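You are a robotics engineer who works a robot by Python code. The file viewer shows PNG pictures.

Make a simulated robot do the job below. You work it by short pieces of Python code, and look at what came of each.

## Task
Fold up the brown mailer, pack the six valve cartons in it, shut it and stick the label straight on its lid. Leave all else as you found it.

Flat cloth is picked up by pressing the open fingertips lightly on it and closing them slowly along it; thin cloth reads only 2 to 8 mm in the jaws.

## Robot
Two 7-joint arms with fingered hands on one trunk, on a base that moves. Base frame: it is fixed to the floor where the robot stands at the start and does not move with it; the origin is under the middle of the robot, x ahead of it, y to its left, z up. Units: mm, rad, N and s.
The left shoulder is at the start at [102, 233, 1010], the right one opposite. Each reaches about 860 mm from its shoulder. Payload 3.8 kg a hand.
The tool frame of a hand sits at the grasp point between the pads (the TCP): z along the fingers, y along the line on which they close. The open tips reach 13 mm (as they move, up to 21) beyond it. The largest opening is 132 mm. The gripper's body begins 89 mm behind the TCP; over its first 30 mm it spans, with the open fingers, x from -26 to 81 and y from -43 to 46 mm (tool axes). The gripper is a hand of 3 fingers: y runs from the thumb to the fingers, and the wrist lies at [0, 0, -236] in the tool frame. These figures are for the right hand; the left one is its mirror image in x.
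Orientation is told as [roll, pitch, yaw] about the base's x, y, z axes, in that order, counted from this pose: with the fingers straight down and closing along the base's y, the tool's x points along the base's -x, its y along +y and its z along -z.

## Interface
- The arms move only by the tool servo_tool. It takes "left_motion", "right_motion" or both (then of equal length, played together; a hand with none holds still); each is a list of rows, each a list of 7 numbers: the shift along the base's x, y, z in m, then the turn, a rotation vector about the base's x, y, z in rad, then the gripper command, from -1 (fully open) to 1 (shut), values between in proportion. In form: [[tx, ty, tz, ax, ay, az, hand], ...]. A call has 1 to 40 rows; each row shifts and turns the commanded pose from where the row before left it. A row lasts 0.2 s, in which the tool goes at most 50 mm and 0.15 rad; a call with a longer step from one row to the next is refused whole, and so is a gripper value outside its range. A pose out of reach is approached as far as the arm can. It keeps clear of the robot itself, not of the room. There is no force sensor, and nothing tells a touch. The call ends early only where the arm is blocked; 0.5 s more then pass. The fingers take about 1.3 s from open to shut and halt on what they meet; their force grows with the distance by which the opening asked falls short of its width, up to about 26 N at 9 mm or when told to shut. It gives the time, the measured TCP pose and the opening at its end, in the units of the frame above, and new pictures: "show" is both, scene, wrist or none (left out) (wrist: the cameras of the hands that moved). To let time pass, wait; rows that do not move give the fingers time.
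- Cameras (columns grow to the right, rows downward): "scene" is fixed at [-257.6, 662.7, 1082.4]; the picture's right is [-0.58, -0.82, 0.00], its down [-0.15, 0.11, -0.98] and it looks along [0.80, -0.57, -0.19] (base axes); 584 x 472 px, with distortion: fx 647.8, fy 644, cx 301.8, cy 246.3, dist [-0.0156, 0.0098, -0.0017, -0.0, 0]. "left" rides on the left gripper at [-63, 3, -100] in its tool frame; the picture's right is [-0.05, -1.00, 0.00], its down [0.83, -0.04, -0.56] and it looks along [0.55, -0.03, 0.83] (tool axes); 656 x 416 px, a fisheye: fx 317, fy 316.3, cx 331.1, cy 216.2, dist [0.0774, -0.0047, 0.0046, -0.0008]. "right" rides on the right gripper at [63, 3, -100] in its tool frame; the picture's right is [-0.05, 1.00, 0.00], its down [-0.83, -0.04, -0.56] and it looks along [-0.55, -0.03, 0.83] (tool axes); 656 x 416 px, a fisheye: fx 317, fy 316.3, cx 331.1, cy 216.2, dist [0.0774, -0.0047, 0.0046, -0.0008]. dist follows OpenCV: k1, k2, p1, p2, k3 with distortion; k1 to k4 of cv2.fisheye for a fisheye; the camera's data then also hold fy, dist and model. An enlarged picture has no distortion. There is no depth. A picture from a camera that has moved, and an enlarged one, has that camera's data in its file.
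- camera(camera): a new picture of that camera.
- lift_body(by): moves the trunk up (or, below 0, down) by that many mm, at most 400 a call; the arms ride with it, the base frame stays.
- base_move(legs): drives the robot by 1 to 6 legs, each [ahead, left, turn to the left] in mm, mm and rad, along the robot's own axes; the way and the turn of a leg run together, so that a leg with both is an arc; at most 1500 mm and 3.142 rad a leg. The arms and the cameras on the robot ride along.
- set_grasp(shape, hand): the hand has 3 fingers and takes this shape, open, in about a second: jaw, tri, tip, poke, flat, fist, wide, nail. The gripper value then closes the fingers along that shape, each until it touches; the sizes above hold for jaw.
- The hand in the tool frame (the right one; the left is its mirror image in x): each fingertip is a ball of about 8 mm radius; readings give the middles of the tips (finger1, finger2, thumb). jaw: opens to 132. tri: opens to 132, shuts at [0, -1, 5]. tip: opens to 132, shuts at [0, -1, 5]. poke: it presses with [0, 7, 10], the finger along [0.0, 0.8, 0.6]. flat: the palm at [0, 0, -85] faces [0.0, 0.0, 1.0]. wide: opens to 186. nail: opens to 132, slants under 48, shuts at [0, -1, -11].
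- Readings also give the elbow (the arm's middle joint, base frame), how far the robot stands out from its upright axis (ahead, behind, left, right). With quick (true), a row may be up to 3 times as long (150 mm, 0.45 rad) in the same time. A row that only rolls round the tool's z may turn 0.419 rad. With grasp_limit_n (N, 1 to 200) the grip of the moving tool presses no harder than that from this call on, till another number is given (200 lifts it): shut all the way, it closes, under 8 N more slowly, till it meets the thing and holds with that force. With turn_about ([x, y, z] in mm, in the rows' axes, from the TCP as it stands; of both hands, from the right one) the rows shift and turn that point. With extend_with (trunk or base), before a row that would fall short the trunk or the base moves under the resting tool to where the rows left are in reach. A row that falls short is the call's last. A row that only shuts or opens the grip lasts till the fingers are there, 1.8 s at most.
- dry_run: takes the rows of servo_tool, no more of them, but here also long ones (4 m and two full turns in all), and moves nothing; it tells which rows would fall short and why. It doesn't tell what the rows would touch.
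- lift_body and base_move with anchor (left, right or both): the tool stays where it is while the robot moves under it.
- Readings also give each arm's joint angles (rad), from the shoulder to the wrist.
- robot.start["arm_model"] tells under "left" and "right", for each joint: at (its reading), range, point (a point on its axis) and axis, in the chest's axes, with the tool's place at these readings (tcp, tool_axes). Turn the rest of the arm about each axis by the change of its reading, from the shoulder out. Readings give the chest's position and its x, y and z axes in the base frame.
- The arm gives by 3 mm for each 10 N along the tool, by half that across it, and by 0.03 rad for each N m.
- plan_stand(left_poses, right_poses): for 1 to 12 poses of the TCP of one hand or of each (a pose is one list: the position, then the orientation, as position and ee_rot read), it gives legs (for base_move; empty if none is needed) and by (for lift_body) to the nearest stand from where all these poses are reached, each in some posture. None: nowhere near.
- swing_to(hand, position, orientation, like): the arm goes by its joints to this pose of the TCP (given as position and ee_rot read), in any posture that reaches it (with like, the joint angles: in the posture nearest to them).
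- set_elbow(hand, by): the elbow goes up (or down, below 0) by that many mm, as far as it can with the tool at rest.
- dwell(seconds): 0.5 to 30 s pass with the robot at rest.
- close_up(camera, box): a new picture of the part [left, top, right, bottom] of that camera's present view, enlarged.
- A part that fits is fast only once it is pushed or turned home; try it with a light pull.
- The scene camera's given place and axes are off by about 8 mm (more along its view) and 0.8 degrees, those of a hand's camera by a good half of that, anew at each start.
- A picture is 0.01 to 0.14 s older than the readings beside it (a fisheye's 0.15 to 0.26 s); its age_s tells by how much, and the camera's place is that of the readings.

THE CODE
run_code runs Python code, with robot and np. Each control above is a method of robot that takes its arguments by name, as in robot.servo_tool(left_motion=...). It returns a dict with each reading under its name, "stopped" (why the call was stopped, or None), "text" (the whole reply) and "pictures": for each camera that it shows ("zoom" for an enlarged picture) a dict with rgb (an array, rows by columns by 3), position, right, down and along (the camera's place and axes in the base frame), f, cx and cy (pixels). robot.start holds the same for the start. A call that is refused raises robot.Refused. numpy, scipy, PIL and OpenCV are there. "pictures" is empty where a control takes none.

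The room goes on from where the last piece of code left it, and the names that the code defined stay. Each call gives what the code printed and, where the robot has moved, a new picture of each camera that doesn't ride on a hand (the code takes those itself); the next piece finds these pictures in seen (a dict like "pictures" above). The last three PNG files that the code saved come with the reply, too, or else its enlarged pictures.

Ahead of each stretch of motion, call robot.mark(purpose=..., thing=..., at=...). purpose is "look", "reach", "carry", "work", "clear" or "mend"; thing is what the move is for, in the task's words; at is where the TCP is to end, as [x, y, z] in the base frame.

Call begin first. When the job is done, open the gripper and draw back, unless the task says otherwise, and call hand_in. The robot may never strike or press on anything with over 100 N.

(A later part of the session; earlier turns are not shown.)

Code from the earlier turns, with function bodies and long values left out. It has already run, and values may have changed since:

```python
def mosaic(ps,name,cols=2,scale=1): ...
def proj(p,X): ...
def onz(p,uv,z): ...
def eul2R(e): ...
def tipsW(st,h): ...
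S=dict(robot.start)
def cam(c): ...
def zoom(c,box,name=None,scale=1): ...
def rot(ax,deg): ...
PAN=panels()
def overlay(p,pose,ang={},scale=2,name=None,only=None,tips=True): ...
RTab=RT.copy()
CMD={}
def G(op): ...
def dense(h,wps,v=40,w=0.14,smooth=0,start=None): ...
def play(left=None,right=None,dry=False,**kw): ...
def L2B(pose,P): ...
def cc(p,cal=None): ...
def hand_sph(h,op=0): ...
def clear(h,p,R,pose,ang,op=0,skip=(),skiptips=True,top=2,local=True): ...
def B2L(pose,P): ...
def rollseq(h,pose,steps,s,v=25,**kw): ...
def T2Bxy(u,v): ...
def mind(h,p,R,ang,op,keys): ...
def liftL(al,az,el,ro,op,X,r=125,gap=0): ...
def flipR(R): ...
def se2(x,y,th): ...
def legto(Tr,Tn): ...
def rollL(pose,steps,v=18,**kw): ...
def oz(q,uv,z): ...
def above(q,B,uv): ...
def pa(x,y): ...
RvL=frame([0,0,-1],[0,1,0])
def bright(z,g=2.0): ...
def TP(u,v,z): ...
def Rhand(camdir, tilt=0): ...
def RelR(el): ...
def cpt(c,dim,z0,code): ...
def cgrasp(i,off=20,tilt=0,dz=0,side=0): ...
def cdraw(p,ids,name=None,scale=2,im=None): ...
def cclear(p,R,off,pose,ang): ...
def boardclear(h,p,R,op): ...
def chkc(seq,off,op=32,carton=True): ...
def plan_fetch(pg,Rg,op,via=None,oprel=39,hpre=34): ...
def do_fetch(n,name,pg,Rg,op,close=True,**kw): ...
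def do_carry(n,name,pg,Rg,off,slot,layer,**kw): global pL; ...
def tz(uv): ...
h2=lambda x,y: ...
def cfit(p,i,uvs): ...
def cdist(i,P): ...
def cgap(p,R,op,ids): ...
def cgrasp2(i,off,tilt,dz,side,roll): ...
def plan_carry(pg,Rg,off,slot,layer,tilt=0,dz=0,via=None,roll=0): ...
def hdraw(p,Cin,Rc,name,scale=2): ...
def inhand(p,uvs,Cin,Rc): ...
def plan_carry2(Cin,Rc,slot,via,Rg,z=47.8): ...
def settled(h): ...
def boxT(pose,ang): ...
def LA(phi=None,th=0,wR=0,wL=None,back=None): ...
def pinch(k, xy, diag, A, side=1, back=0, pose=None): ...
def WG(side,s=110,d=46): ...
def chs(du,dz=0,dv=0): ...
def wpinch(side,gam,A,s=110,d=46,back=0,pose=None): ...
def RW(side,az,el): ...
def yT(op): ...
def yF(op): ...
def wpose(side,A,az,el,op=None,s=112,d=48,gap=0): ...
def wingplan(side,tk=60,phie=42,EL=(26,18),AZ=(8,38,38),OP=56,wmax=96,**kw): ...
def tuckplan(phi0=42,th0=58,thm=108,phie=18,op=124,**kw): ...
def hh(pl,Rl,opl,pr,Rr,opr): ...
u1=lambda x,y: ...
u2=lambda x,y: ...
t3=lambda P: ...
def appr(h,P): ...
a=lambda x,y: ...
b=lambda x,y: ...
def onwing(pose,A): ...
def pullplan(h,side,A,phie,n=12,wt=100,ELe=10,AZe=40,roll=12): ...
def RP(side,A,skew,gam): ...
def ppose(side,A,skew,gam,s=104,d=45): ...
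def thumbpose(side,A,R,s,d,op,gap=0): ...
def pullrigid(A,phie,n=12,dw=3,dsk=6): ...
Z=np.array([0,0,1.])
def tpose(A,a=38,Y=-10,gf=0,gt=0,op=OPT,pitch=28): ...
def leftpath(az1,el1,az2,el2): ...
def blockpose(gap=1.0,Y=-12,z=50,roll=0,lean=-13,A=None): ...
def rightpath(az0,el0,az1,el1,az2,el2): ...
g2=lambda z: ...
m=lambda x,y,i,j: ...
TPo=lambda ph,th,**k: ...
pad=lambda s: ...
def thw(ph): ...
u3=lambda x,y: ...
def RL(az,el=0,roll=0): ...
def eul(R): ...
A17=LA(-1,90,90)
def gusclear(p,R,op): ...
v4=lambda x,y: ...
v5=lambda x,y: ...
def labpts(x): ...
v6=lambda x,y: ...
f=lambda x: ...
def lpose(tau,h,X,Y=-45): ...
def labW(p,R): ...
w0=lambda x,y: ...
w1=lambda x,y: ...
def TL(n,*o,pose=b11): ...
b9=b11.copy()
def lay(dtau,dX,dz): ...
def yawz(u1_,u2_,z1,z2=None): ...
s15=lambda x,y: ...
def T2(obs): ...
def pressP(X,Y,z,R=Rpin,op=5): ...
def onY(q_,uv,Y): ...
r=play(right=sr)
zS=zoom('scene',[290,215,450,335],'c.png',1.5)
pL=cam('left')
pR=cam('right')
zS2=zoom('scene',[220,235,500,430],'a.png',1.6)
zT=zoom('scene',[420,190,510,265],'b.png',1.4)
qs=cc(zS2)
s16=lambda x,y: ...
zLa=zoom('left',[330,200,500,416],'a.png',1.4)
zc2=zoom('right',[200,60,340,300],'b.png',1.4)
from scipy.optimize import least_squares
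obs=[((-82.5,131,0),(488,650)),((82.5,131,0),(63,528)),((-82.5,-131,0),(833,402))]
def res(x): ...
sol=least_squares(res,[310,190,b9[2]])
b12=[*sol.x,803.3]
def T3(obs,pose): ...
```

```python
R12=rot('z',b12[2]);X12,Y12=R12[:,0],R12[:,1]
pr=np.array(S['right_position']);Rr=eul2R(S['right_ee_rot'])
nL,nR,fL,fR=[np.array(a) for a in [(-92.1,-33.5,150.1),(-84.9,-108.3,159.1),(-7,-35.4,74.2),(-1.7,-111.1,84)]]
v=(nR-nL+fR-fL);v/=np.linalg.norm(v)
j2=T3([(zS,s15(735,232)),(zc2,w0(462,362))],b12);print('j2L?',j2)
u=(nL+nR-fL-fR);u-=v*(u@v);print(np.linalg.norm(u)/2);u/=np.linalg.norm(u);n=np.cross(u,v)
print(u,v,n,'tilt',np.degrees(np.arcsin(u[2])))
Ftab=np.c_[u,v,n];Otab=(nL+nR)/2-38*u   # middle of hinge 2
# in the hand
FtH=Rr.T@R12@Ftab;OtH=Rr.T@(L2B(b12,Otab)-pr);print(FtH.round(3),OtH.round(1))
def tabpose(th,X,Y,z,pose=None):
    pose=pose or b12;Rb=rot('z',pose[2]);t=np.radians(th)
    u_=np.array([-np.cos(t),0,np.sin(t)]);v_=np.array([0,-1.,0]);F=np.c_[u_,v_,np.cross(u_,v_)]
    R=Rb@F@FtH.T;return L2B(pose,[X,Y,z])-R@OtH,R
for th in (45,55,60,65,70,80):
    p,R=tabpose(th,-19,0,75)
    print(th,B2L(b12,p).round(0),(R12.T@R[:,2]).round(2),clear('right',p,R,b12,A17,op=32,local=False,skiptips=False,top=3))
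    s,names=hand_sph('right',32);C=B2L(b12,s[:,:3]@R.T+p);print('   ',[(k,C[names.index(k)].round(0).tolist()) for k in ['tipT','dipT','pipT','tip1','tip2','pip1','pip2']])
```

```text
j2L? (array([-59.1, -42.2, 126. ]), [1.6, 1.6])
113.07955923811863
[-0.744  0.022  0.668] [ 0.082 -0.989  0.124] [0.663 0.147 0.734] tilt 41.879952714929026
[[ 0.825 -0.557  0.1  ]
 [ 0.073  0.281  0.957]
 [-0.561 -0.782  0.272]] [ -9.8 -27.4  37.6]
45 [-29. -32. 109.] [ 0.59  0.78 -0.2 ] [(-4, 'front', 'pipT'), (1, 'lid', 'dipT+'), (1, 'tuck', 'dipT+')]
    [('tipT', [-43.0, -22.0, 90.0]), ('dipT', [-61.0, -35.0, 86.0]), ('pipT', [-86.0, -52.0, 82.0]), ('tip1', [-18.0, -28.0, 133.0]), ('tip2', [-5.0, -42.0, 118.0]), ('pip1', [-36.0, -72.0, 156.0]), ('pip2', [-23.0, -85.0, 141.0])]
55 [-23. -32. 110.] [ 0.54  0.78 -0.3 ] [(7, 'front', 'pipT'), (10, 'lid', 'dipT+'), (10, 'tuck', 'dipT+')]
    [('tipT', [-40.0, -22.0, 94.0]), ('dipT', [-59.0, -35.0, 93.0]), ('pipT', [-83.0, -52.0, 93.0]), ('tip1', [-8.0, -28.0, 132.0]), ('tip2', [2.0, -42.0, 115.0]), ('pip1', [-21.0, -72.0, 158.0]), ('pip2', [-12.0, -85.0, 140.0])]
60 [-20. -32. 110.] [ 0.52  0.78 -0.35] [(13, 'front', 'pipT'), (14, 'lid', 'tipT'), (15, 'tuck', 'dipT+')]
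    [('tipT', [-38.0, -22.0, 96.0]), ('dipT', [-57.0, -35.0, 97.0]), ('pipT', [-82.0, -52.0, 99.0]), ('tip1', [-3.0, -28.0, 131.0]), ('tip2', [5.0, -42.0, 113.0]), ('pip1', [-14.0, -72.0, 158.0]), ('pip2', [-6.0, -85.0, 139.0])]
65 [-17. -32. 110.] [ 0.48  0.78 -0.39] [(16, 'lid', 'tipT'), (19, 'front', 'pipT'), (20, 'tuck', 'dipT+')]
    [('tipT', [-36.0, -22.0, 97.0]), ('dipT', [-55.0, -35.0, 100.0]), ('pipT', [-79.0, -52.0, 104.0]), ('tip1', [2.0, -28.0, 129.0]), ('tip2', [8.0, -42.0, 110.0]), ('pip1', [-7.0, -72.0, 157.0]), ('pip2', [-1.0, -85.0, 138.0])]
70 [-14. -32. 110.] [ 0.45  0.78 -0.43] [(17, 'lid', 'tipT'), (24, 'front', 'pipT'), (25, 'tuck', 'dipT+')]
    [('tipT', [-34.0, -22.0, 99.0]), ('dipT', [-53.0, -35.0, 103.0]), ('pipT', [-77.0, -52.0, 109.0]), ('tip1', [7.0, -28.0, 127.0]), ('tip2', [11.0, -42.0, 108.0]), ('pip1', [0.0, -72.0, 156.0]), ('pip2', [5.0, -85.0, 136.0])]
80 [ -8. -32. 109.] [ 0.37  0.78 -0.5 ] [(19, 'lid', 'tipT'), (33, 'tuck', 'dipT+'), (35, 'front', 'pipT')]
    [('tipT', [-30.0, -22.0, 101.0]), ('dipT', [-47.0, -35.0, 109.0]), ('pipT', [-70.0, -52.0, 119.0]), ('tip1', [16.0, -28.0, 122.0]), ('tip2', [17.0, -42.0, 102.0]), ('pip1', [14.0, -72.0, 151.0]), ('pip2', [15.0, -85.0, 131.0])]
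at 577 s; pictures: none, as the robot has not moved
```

```python
def Rleft(psi,al): return R12@rot('z',psi)@rot('x',-al)@RvL
def pressQ(X,Y,z,R,op=5): return L2B(b12,[X,Y,z])-R@np.array([0,yF(op),4.5])
def tabclear(p,R,th,X=-19,z=75,op=5):
    s,names=hand_sph('left',op);C=B2L(b12,s[:,:3]@R.T+p)-[X,0,z];t=np.radians(th)
    a=C@[-np.cos(t),0,np.sin(t)];b=C[:,1];c=C@[np.sin(t),0,np.cos(t)]
    d=np.sqrt((a-np.clip(a,0,38))**2+(b-np.clip(b,-38,38))**2+c**2)-s[:,3];return round(d.min())
for th in (55,):
  p,R=tabpose(th,-19,0,75)
  for X,Y in [(8,20),(8,10),(0,20),(0,10),(0,0)]:
    for psi in (-90,-60,-30,0,30):
        row=[]
        for al in (24,32,40):
            Rl=Rleft(psi,al);pl=pressQ(X,Y,82,Rl)
            row.append((hh(pl,Rl,5,p,R,32),tabclear(pl,Rl,th),clear('left',pl,Rl,b12,A17,op=5,local=False,top=1)[0][0]))
        print(th,X,Y,psi,row)
```

```text
55 8 20 -90 [(33, 9, 11), (32, 11, 8), (32, 14, 5)]
55 8 20 -60 [(18, 11, 11), (22, 13, 8), (25, 16, 5)]
55 8 20 -30 [(7, 11, 11), (15, 11, 8), (21, 11, 5)]
55 8 20 0 [(8, 10, 12), (15, 10, 9), (22, 10, 5)]
55 8 20 30 [(21, 8, 12), (24, 6, 9), (26, 3, 6)]
55 8 10 -90 [(24, 9, 11), (22, 11, 8), (22, 14, 5)]
55 8 10 -60 [(9, 11, 11), (12, 13, 8), (15, 16, 5)]
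55 8 10 -30 [(-3, 11, 11), (5, 11, 8), (12, 11, 5)]
55 8 10 0 [(2, 10, 12), (8, 10, 9), (13, 10, 5)]
55 8 10 30 [(16, 8, 12), (17, 5, 9), (18, 1, 6)]
55 0 20 -90 [(30, 2, 12), (32, 5, 9), (32, 8, 5)]
55 0 20 -60 [(21, 4, 11), (23, 7, 8), (25, 8, 5)]
55 0 20 -30 [(8, 4, 12), (14, 4, 9), (20, 4, 5)]
55 0 20 0 [(4, 3, 12), (12, 3, 9), (19, 3, 6)]
55 0 20 30 [(15, 2, 12), (19, -1, 9), (23, -3, 6)]
55 0 10 -90 [(22, 2, 12), (23, 5, 9), (22, 8, 5)]
55 0 10 -60 [(13, 4, 11), (14, 7, 8), (15, 8, 5)]
55 0 10 -30 [(-1, 4, 12), (5, 4, 9), (10, 4, 5)]
55 0 10 0 [(-4, 3, 12), (3, 3, 9), (10, 3, 6)]
55 0 10 30 [(9, 2, 12), (11, -2, 9), (14, -5, 6)]
55 0 0 -90 [(14, 2, 12), (15, 5, 9), (12, 8, 5)]
55 0 0 -60 [(5, 4, 11), (4, 7, 8), (5, 8, 5)]
55 0 0 -30 [(-8, 4, 12), (-5, 4, 9), (0, 4, 5)]
55 0 0 0 [(-8, 3, 12), (-5, 3, 9), (0, 3, 6)]
55 0 0 30 [(6, 2, 12), (4, -2, 9), (5, -7, 6)]
at 577 s; pictures: none, as the robot has not moved
```

```python
Rl35=Rleft(0,35)
pl0,Rl0,gl0=CMD['left'];pr0,Rr0,gr0=CMD['right'];print(gr0,G(30))
pLh=pressQ(25,100,150,Rl35)
sl=dense('left',[(pl0+Z*8,Rl0,gl0,8),(pl0+Z*30+Y12*18,Rl0,gl0,25),(pLh,Rl35,gl0,25)],smooth=1)
pB,RB=tabpose(42,7,0,147)
sr=dense('right',[(pr0+Z*6,Rr0,gr0,6),(pr0+Z*20+Y12*3,Rr0,gr0,10),(pB,RB,gr0,16)],smooth=1)
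print(len(sl),len(sr))
n_=max(len(sl),len(sr));print([hh(*sl[min(i,len(sl)-1)][:2],5,*sr[min(i,len(sr)-1)][:2],32) for i in range(n_)])
print([boardclear('left',s[0],s[1],5)[0] for s in sl])
play(left=sl,right=sr,dry=True)
sr2=sr+dense('right',[(*tabpose(55,-19,0,77),gr0,20),(tabpose(55,-19,0,77)[0]-X12*30,tabpose(55,-19,0,77)[1],gr0,20)],start=sr[-1])
sl2=sl+dense('left',[(pressQ(38,0,82,Rl35),Rl35,gl0,30),(pressQ(8,12,82,Rl35),Rl35,gl0,30)],start=sl[-1])
play(left=sl2,right=sr2,dry=True)
```

```text
0.5454545454545454 0.5454545454545454
8 9
[100, 102, 103, 102, 99, 98, 101, 107, 95]
[114, 119, 125, 133, 143, 152, 162, 172]
9 rows; dry: every row is in reach
left fingertips at the last pose, as now bent (base frame): [[315.0, 290.0, 954.0], [292.0, 283.0, 953.0], [309.0, 271.0, 967.0]]
right fingertips at the last pose, as now bent (base frame): [[327.0, 159.0, 1007.0], [344.0, 151.0, 992.0], [304.0, 158.0, 963.0]]
15 rows; dry: every row is in reach
left fingertips at the last pose, as now bent (base frame): [[327.0, 202.0, 886.0], [304.0, 195.0, 885.0], [321.0, 182.0, 899.0]]
right fingertips at the last pose, as now bent (base frame): [[287.0, 145.0, 936.0], [300.0, 136.0, 919.0], [254.0, 141.0, 898.0]]
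at 577 s; pictures: scene
```

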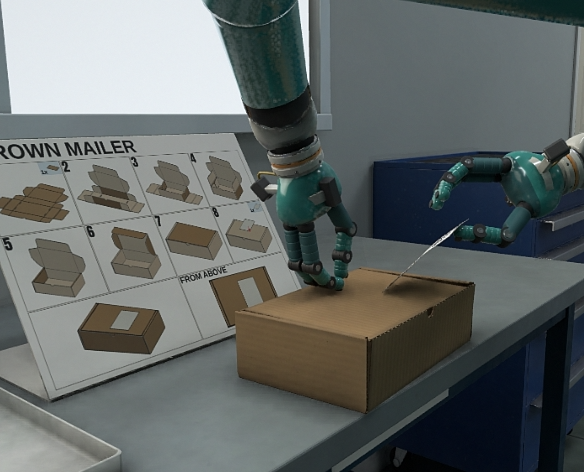

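```python
pA=pr0+Z*20+Y12*4+X12*6
robot.mark(purpose="mend",thing="label",at=pA.round().tolist())
r=play(right=dense('right',[(pr0+Z*4+X12*2,Rr0,gr0,5),(pA,Rr0,gr0,7)]))
zS=zoom('scene',[330,185,510,325],'c.png',1.5);pL=cam('left');pR=cam('right');mosaic([pL,pR],'a.png',1,1.0)
```

```text
right [285.3  74.1 988.7] meas-cmd [-0.2 -1.4 -1.1] rot [-0.1 -0.1 -0.2] open 29.8 q [ 1.16  1.62 -1.06  2.48 -0.16 -0.2   2.2 ] elb [ 186. -429. 1136.]
t 578.4 stopped: None
at 578 s; pictures: scene, c.png, a.png
```

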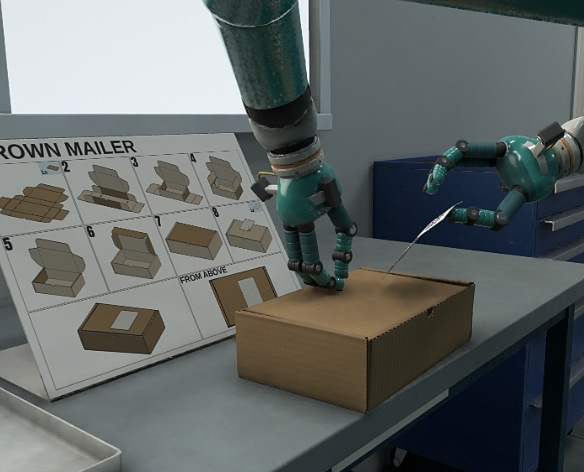

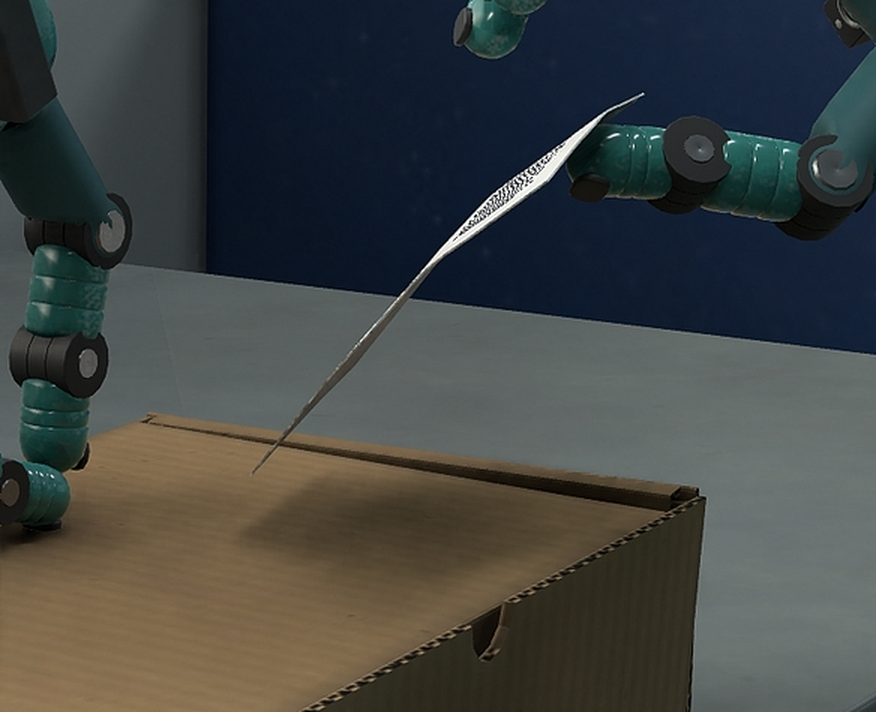

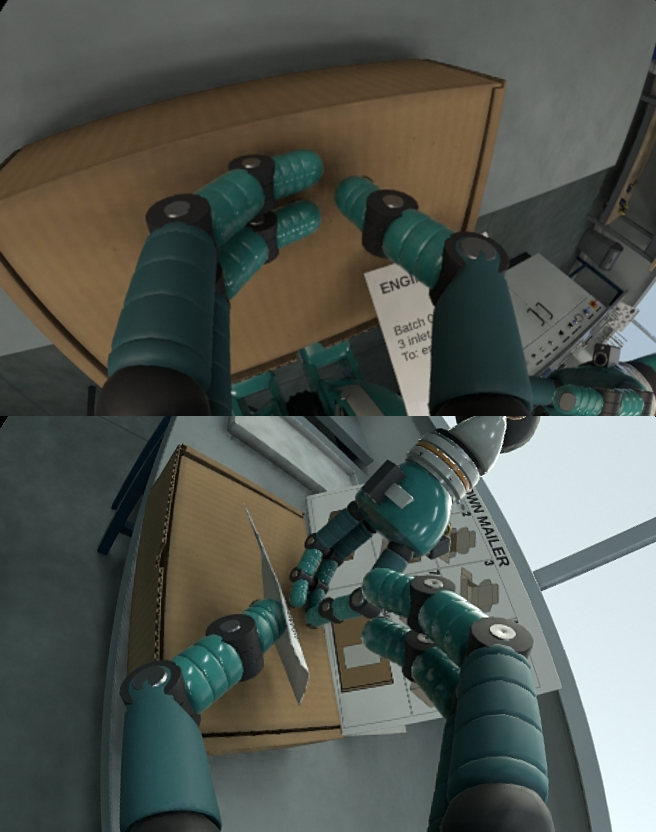

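```python
pB,RB=tabpose(42,7,0,147)
robot.mark(purpose="mend",thing="label",at=pB.round().tolist())
sl=dense('left',[(pl0+Z*8,Rl0,gl0,8),(pl0+Z*30+Y12*18,Rl0,gl0,25),(pLh,Rl35,gl0,25)],smooth=1)
sr=dense('right',[(pB,RB,gr0,12)],smooth=2)
print(len(sl),len(sr))
r=play(left=sl,right=sr)
zS=zoom('scene',[290,185,470,325],'c.png',1.5);pL=cam('left');pR=cam('right');mosaic([pL,pR],'a.png',1,1.0)
```

```text
8 8
left [304.7 281.8 962.6] meas-cmd [-1.6 -0.3 -0.1] rot [ 0.3 -0.3 -0.2] open 4.8 q [ 2.15  1.23 -1.81  1.74 -0.76  0.85 -0.96] elb [   2.  534. 1232.]
right [319.5 153.4 983.2] meas-cmd [ 0.5  0.2 -0.6] rot [-0.2  0.1  0.1] open 29.8 q [ 1.28  1.29 -1.15  2.32 -0.18 -0.41  2.22] elb [ 244. -361. 1078.]
t 580.6 stopped: None
at 581 s; pictures: scene, c.png, a.png
```

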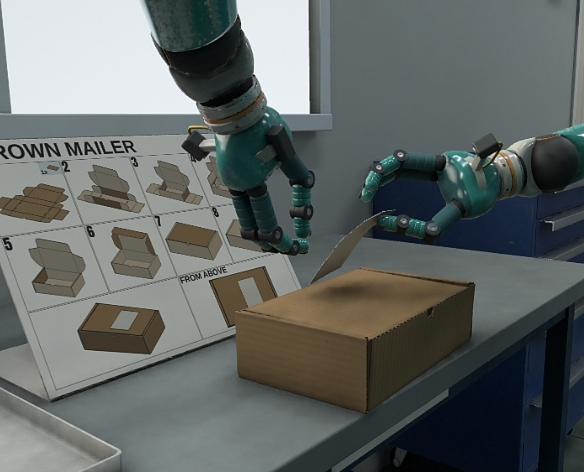

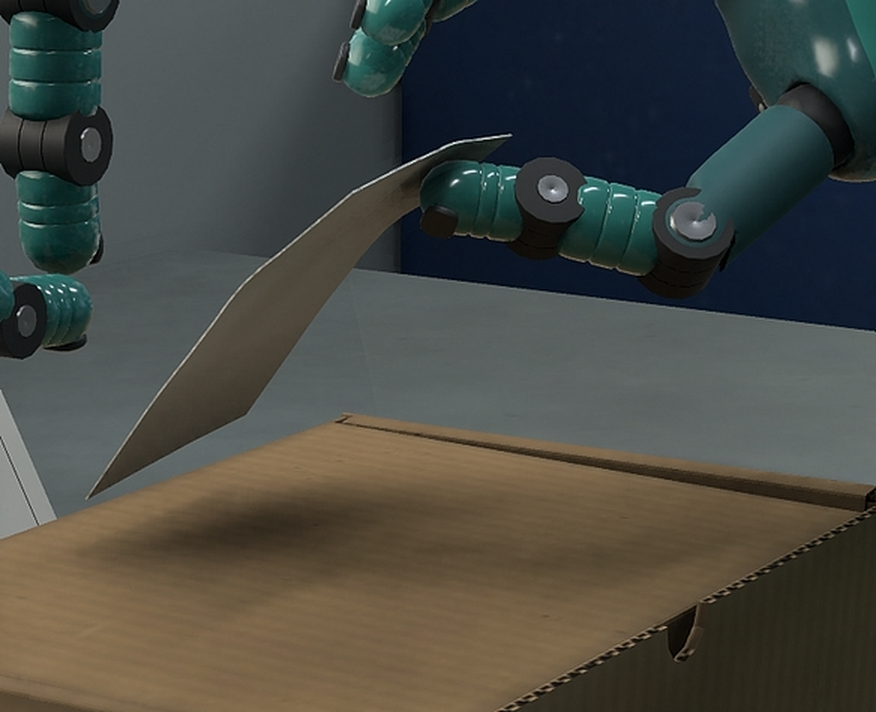

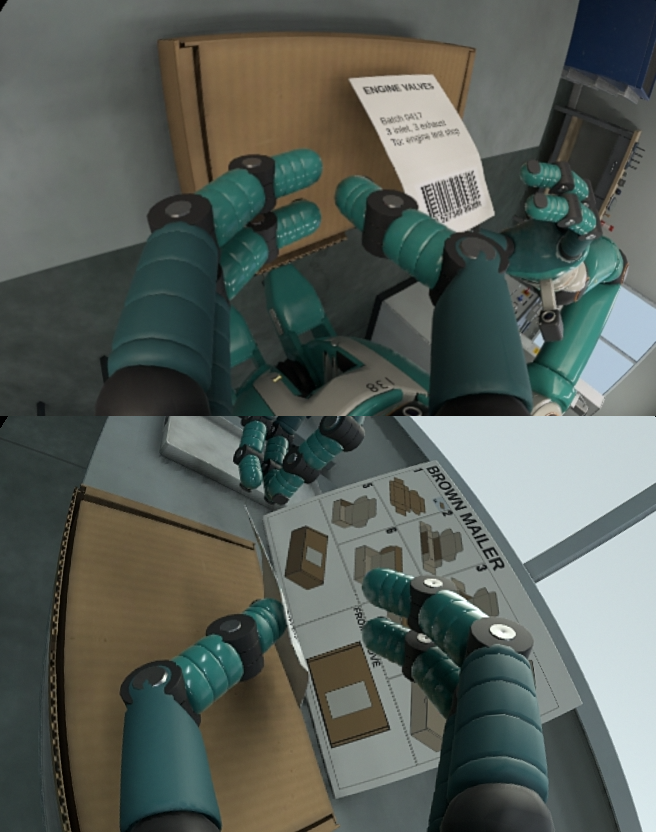

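```python
zLa=zoom('left',[335,55,515,245],'a.png',1.4);zc2=zoom('right',[200,70,340,300],'b.png',1.4);zLb=zoom('left',[150,20,490,200],'d.png',1.4)
```

```text
at 581 s; pictures: a.png, b.png, d.png
```

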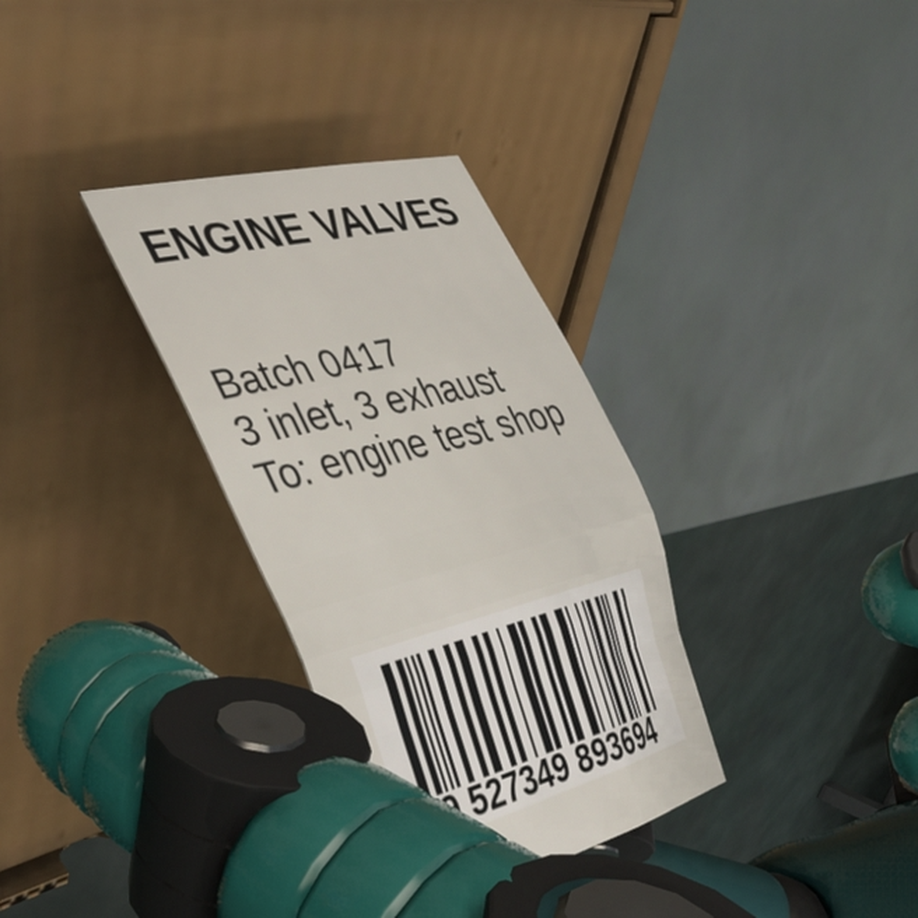

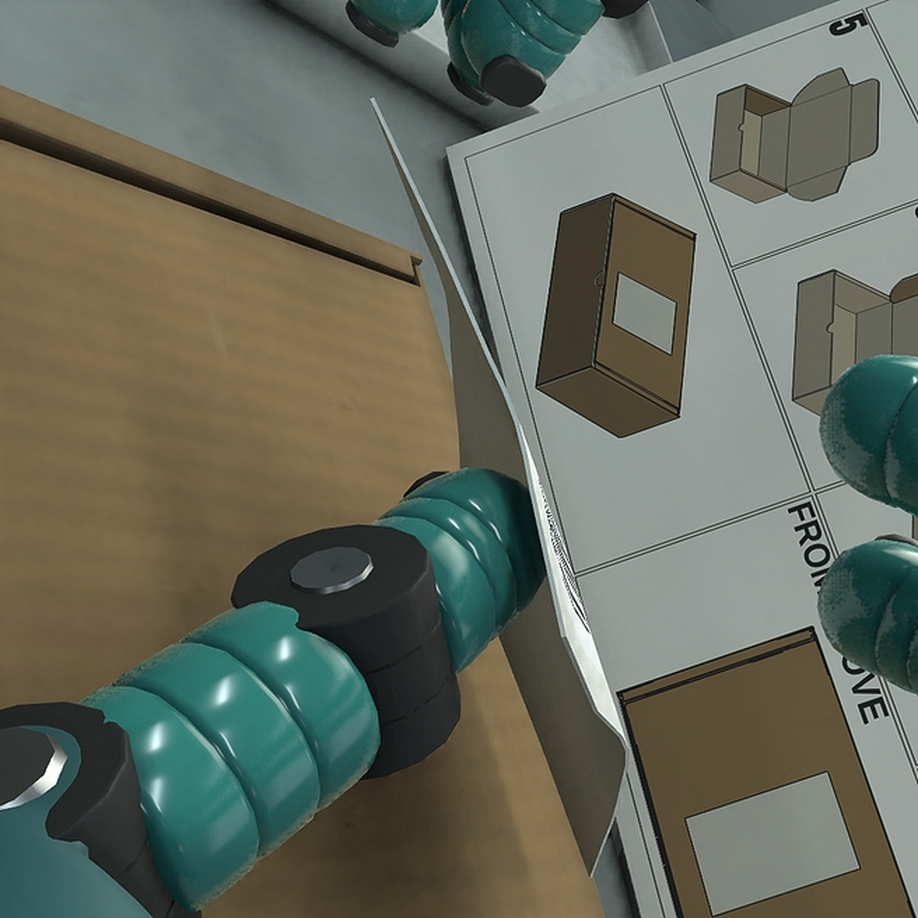

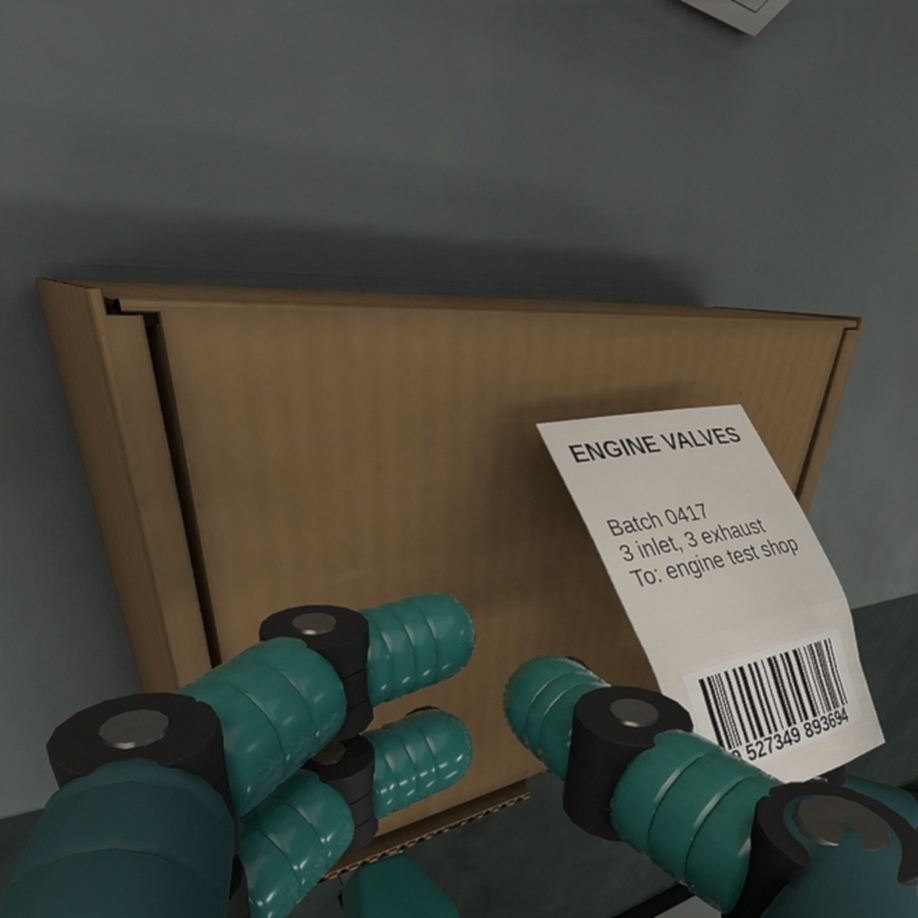

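```python
def TT(n,*obs):
    P,e=T3(list(obs),b12);print(n,P,e);return P
fL=TT('farL',(zLa,w0(80,191)),(zS,s15(88,497)))
fR=TT('farR',(zLa,w0(458,155)),(zS,s15(246,414)));TT('farR',(zLa,w0(458,155)),(zc2,w0(595,878)))
nR=TT('nearR',(zLa,w0(726,781)),(zS,s15(512,135)));TT('nearR',(zc2,w0(562,637)),(zS,s15(512,135)))
nL=TT('nearL',(zc2,w0(373,98)),(zS,s15(445,147)))
TT('j2L',(zLa,w0(275,605)),(zS,s15(353,192)));TT('j1L',(zLa,w0(178,390)),(zS,s15(240,287)))
TT('k1R',(zLa,w0(680,640)),(zc2,w0(595,710)));TT('k2R',(zLa,w0(655,515)),(zc2,w0(627,745)))
def yaw12(q_,u1,u2,z1,z2=None):
    a1,a2=B2L(b12,onz(q_,u1,803.3+z1)[0]),B2L(b12,onz(q_,u2,803.3+(z2 or z1))[0]);print(a1.round(1),a2.round(1),'yaw',np.degrees(np.arctan2(a2[0]-a1[0],a1[1]-a2[1])).round(2),'len',np.linalg.norm(a1-a2).round(1))
qb=cc(zLb)
yaw12(qb,w0(160,312),w0(843,328),76);yaw12(qb,w0(88,288),w0(862,318),76.5)
for uv,z in [((160,312),76),((220,655),74),((843,328),76),((800,500),74)]: print(B2L(b12,onz(qb,w0(*uv),803.3+z)[0]).round(1))
print(B2L(b12,tipsW(S,'right')).round(1))
```

```text
farL [55.8 32.  90. ] [0.2, 0.2]
farR [ 58.3 -43.4  96.1] [0.4, 0.4]
farR [ 58.  -46.1  94.8] [0.3, 0.3]
nearR [-21.2 -39.2 175.6] [0.3, 0.3]
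nearR [-20.8 -41.1 174.2] [1.0, 1.0]
nearL [-34.   17.4 180.4] [0.3, 0.3]
j2L [  0.9  21.3 151.9] [19.3, 19.3]
j1L [ 27.5  29.2 132.2] [16.7, 16.7]
k1R [ -4.1 -42.6 159.8] [0.1, 0.1]
k2R [ 13.2 -42.5 149. ] [0.2, 0.2]
[ 78.5 118.   76. ] [  77.7 -121.3   76. ] yaw -0.17 len 239.3
[ 82.1 130.   76.5] [  81.1 -131.2   76.5] yaw -0.22 len 261.2
[ 78.5 118.   76. ]
[  2.6 118.5  74. ]
[  77.7 -121.3   76. ]
[  14.5 -128.1   74. ]
[[  5.  -27.2 204. ]
 [ 18.5 -40.6 188.8]
 [-16.9 -22.  161. ]]
at 581 s; pictures: none, as the robot has not moved
```

```python
nL=TT('nearL',(zc2,w0(373,98)),(zS,s15(353,192)))
for uv in [(480,335),(500,380),(520,425),(535,480)]: TT('kink'+str(uv),(zc2,w0(*uv)),(zS,s15(445,147)))
TT('j2L',(zLa,w0(275,605)),(zS,s15(240,287)));TT('j1L',(zLa,w0(178,390)),(zS,s15(150,405)))
zT=zoom('scene',[335,195,415,260],'a.png',1.5);zc3=zoom('right',[235,80,305,230],'b.png',1.4)
```

```text
nearL [-21.4  35.2 170.4] [1.0, 1.0]
kink(480, 335) [-21.8  -5.7 175.9] [0.7, 0.7]
kink(500, 380) [-19.5 -10.2 175. ] [0.9, 0.9]
kink(520, 425) [-17.1 -14.7 174.1] [1.2, 1.2]
kink(535, 480) [-14.6 -20.1 172.7] [1.9, 1.9]
j2L [ 12.1  34.1 144. ] [2.8, 2.8]
j1L [ 35.2  34.1 116.2] [0.8, 0.8]
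at 581 s; pictures: a.png, b.png
```

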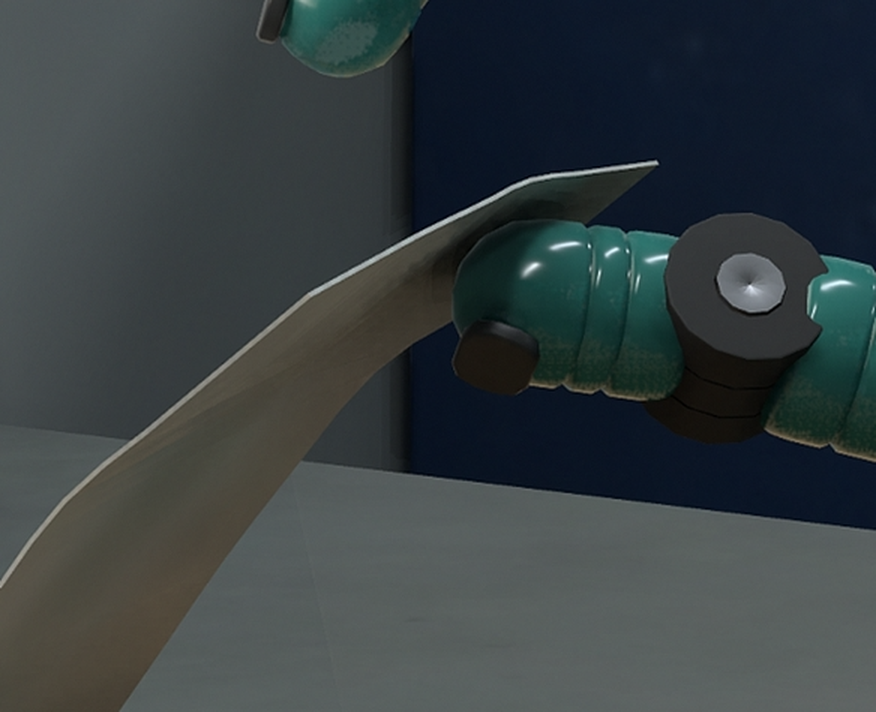

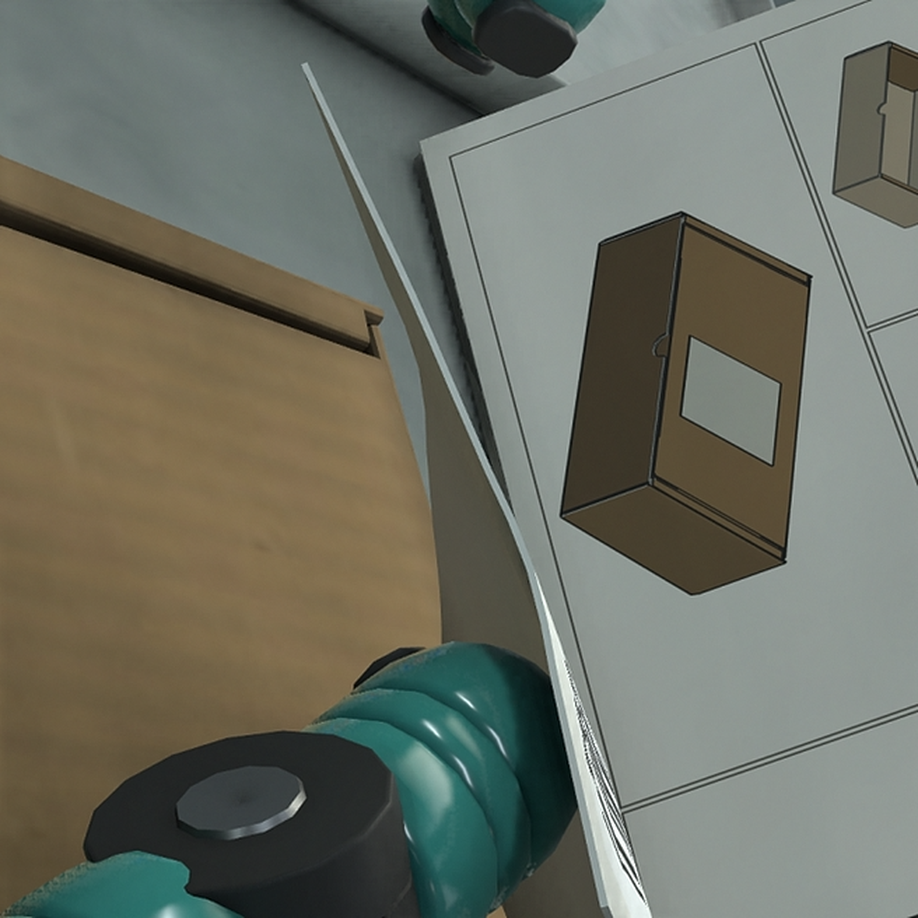

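```python
def tp(th,X,Y,z,yaw=0.7,roll=0):
    p,R=tabpose(th,X,Y,z);c=L2B(b12,[X,Y,z]);Q=rot('z',yaw)@rot(X12,roll);return c+Q@(p-c),Q@R
wp=[]
for ph,th,Yc,yw in [(52,42,1,.4),(46,43,2,.7),(39,45,2,.7),(31,47,2,.7),(23,49,2,.7),(15,52,2,.7),(9,54,2,.7),(5,55,2,.7),(3.5,55,2,.7)]:
    X=58.5-76.5*np.cos(np.radians(ph))-1.5;z=75+76.5*np.sin(np.radians(ph))-2
    wp.append((*tp(th,X,Yc,z,yw),gr0,12))
sr=dense('right',wp);print(len(sr),[clear('right',s[0],s[1],b12,A17,op=30,local=False,skiptips=False,top=1)[0][0] for s in sr],X,z)
robot.mark(purpose="carry",thing="label",at=sr[-1][0].round().tolist())
r=play(right=sr)
zS=zoom('scene',[290,215,450,335],'c.png',1.5);zLa=zoom('left',[310,40,500,245],'a.png',1.4);zc2=zoom('right',[200,70,380,320],'b.png',1.4)
```

```text
10 [60, 53, 49, 44, 37, 29, 22, 16, 12, 10] -19.357312079272816 77.67021327441655
right [301.5 148.  914. ] meas-cmd [ 0.3 -1.2 -2.2] rot [ 0.2 -0.3 -0.1] open 29.8 q [ 1.26  1.26 -1.26  2.29 -0.12 -0.37  2.27] elb [ 247. -359. 1063.]
t 583.0 stopped: None
at 583 s; pictures: scene, c.png, a.png, b.png
```

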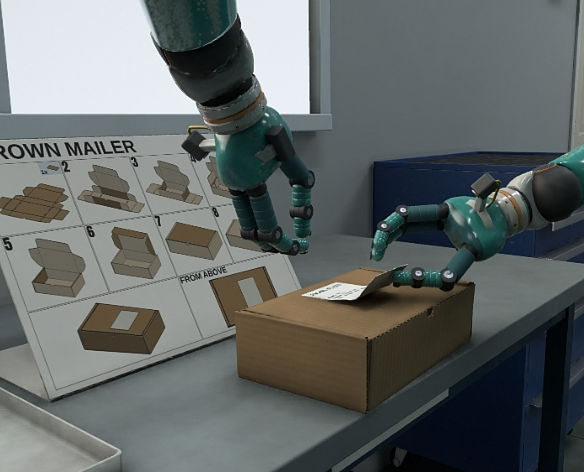

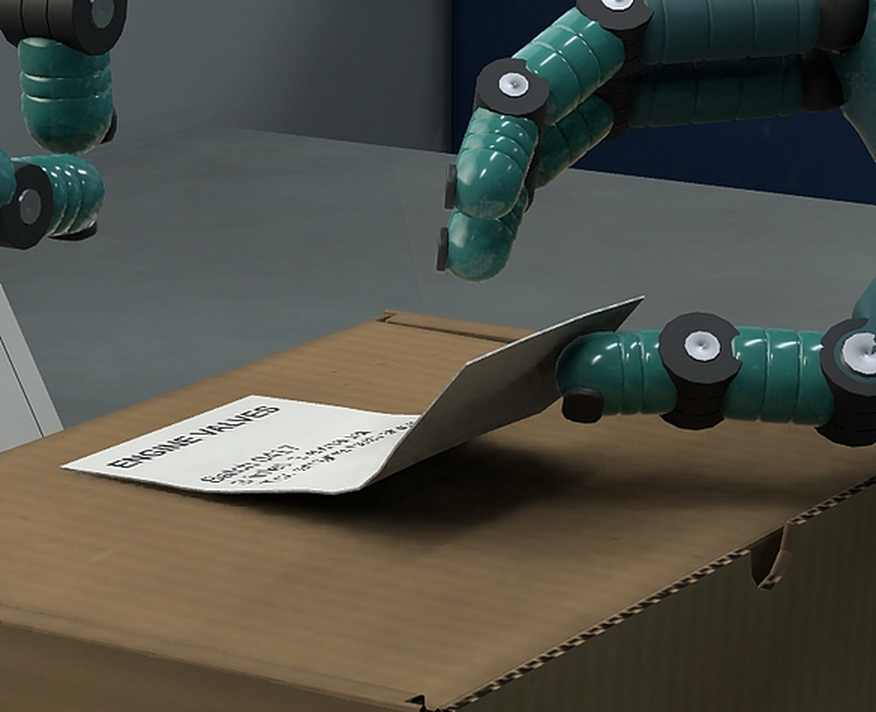

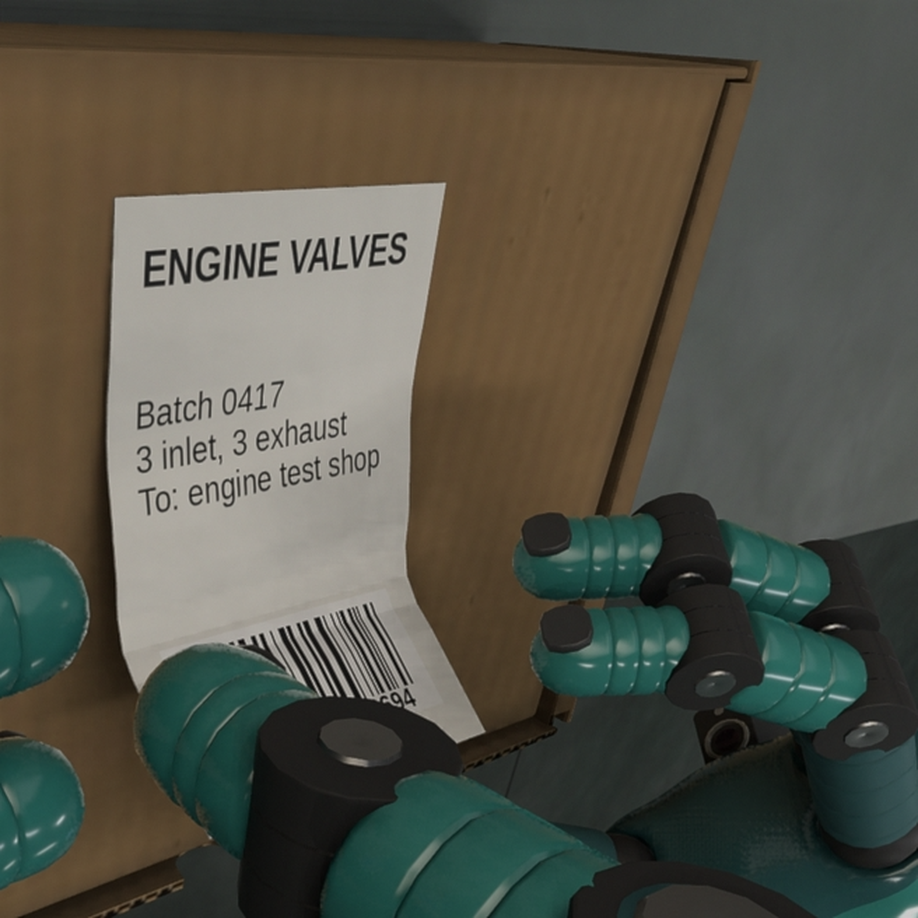

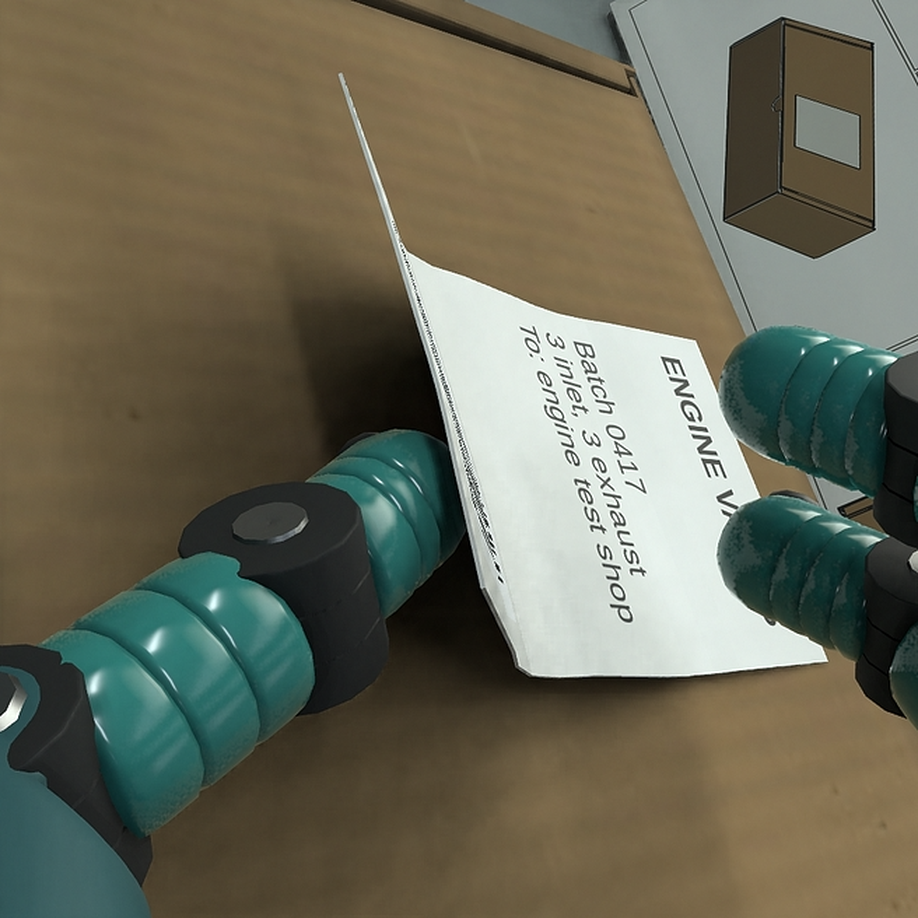

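```python
q=cc(zLa)
yaw12(q,w0(115,197),w0(445,182),75.8);yaw12(q,w0(5,46),w0(725,66),76.3)
TT('farL',(zLa,w0(115,197)),(zS,s15(61,467)));TT('farL',(zLa,w0(115,197)),(zc2,w0(696,340)))
TT('farR',(zLa,w0(445,182)),(zS,s15(250,395)));TT('farR',(zLa,w0(445,182)),(zc2,w0(828,662)))
TT('j1L',(zLa,w0(106,440)),(zS,s15(215,493)))
TT('j2L',(zLa,w0(122,650)),(zS,s15(355,491)));TT('j2L',(zc2,w0(408,253)),(zS,s15(360,489)))
TT('j2R',(zLa,w0(407,575)),(zc2,w0(528,675)))
TT('nearL',(zc2,w0(341,73)),(zS,s15(467,363)));TT('nearR',(zc2,w0(483,590)),(zS,s15(643,297)))
print(B2L(b12,tipsW(S,'right')).round(1),settled('right')-S['right_position'])
```

```text
[60.5 36.4 75.8] [ 60.3 -39.8  75.8] yaw -0.11 len 76.3
[80.2 56.6 76.3] [  80.2 -121.5   76.3] yaw -0.02 len 178.0
farL [61.2 38.1 77. ] [0.8, 0.8]
farL [60.5 35.7 75. ] [0.2, 0.2]
farR [ 61.2 -36.8  77.4] [0.9, 0.9]
farR [ 60.1 -41.1  74.6] [0.0, 0.0]
j1L [22.5 36.9 76.3] [0.2, 0.2]
j2L [-13.8  38.   83.6] [1.6, 1.6]
j2L [-13.4  36.9  82.1] [0.4, 0.4]
j2R [-16.7 -41.   83.4] [0.1, 0.1]
nearL [-38.4  37.1 111.8] [0.5, 0.5]
nearR [-38.6 -40.  110.4] [1.1, 1.1]
[[ -8.8 -26.4 132.2]
 [  1.2 -39.7 114.5]
 [-39.6 -21.3  95. ]] [ 1.711 -0.856  3.291]
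at 583 s; pictures: none, as the robot has not moved
```

```python
pC,RC=tp(60,-21.3,2,72.5)
print(clear('right',pC,RC,b12,A17,op=30,local=False,skiptips=False,top=3))
for al in (28,35):
  Rl=Rleft(0,al)
  for X,Y in [(24,-14),(28,-14),(30,-12),(22,14),(12,14),(8,14)]:
    print(al,X,Y,[hh(pressQ(X,Y,z,Rl),Rl,5,pC,RC,30) for z in (100,90,82)],tabclear(pressQ(X,Y,82,Rl),Rl,55,X=-17,z=76))
```

```text
[(11, 'front', 'pipT'), (12, 'lid', 'tipT'), (13, 'tuck', 'dipT+')]
28 24 -14 [8, 7, 7] 23
28 28 -14 [11, 11, 11] 27
28 30 -12 [14, 13, 13] 29
28 22 14 [17, 16, 15] 21
28 12 14 [10, 9, 7] 11
28 8 14 [7, 6, 5] 7
35 24 -14 [8, 8, 8] 23
35 28 -14 [12, 12, 11] 27
35 30 -12 [15, 14, 14] 29
35 22 14 [20, 19, 19] 21
35 12 14 [13, 12, 12] 11
35 8 14 [11, 10, 9] 7
at 583 s; pictures: none, as the robot has not moved
```

```python
robot.mark(purpose="work",thing="label",at=pressQ(29,-13,78,Rl35).round().tolist())
g5=G(5)
sl=dense('left',[(pressQ(30,30,112,Rl35),Rl35,g5,28),(pressQ(29,-10,95,Rl35),Rl35,g5,18),(pressQ(29,-13,87,Rl35),Rl35,g5,6),(pressQ(29,-13,78,Rl35),Rl35,g5,2.3)],smooth=1)
sr=dense('right',[(pC,RC,gr0,1.5)])
print(len(sl),len(sr),min(hh(*s[:2],5,pC,RC,30) for s in sl))
r=play(left=sl,right=sr)
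print(B2L(b12,tipsW(S,'left')).round(1),B2L(b12,tipsW(S,'right')).round(1))
zS=zoom('scene',[290,215,450,335],'c.png',1.5);zc2=zoom('right',[200,70,380,320],'b.png',1.4)
```

```text
12 4 12
left [346.  176.5 893.5] meas-cmd [-0.8 -0.   2.8] rot [ 0.3 -0.3 -0.2] open 4.6 q [ 2.1   0.9  -1.85  1.64 -0.84  0.63 -0.8 ] elb [  81.  468. 1208.]
right [302.8 148.8 911.1] meas-cmd [ 0.5 -0.8 -0.2] rot [ 0.   0.1 -0.3] open 29.4 q [ 1.34  1.27 -1.32  2.27  0.   -0.35  2.28] elb [ 251. -353. 1076.]
t 585.9 stopped: None
[[ 40.5 -13.3  82.5]
 [ 15.8 -13.8  81.9]
 [ 27.9 -30.   93. ]] [[ -5.4 -26.1 127.9]
 [  2.9 -39.4 109.2]
 [-39.5 -20.9  93.7]]
at 586 s; pictures: scene, c.png, b.png
```

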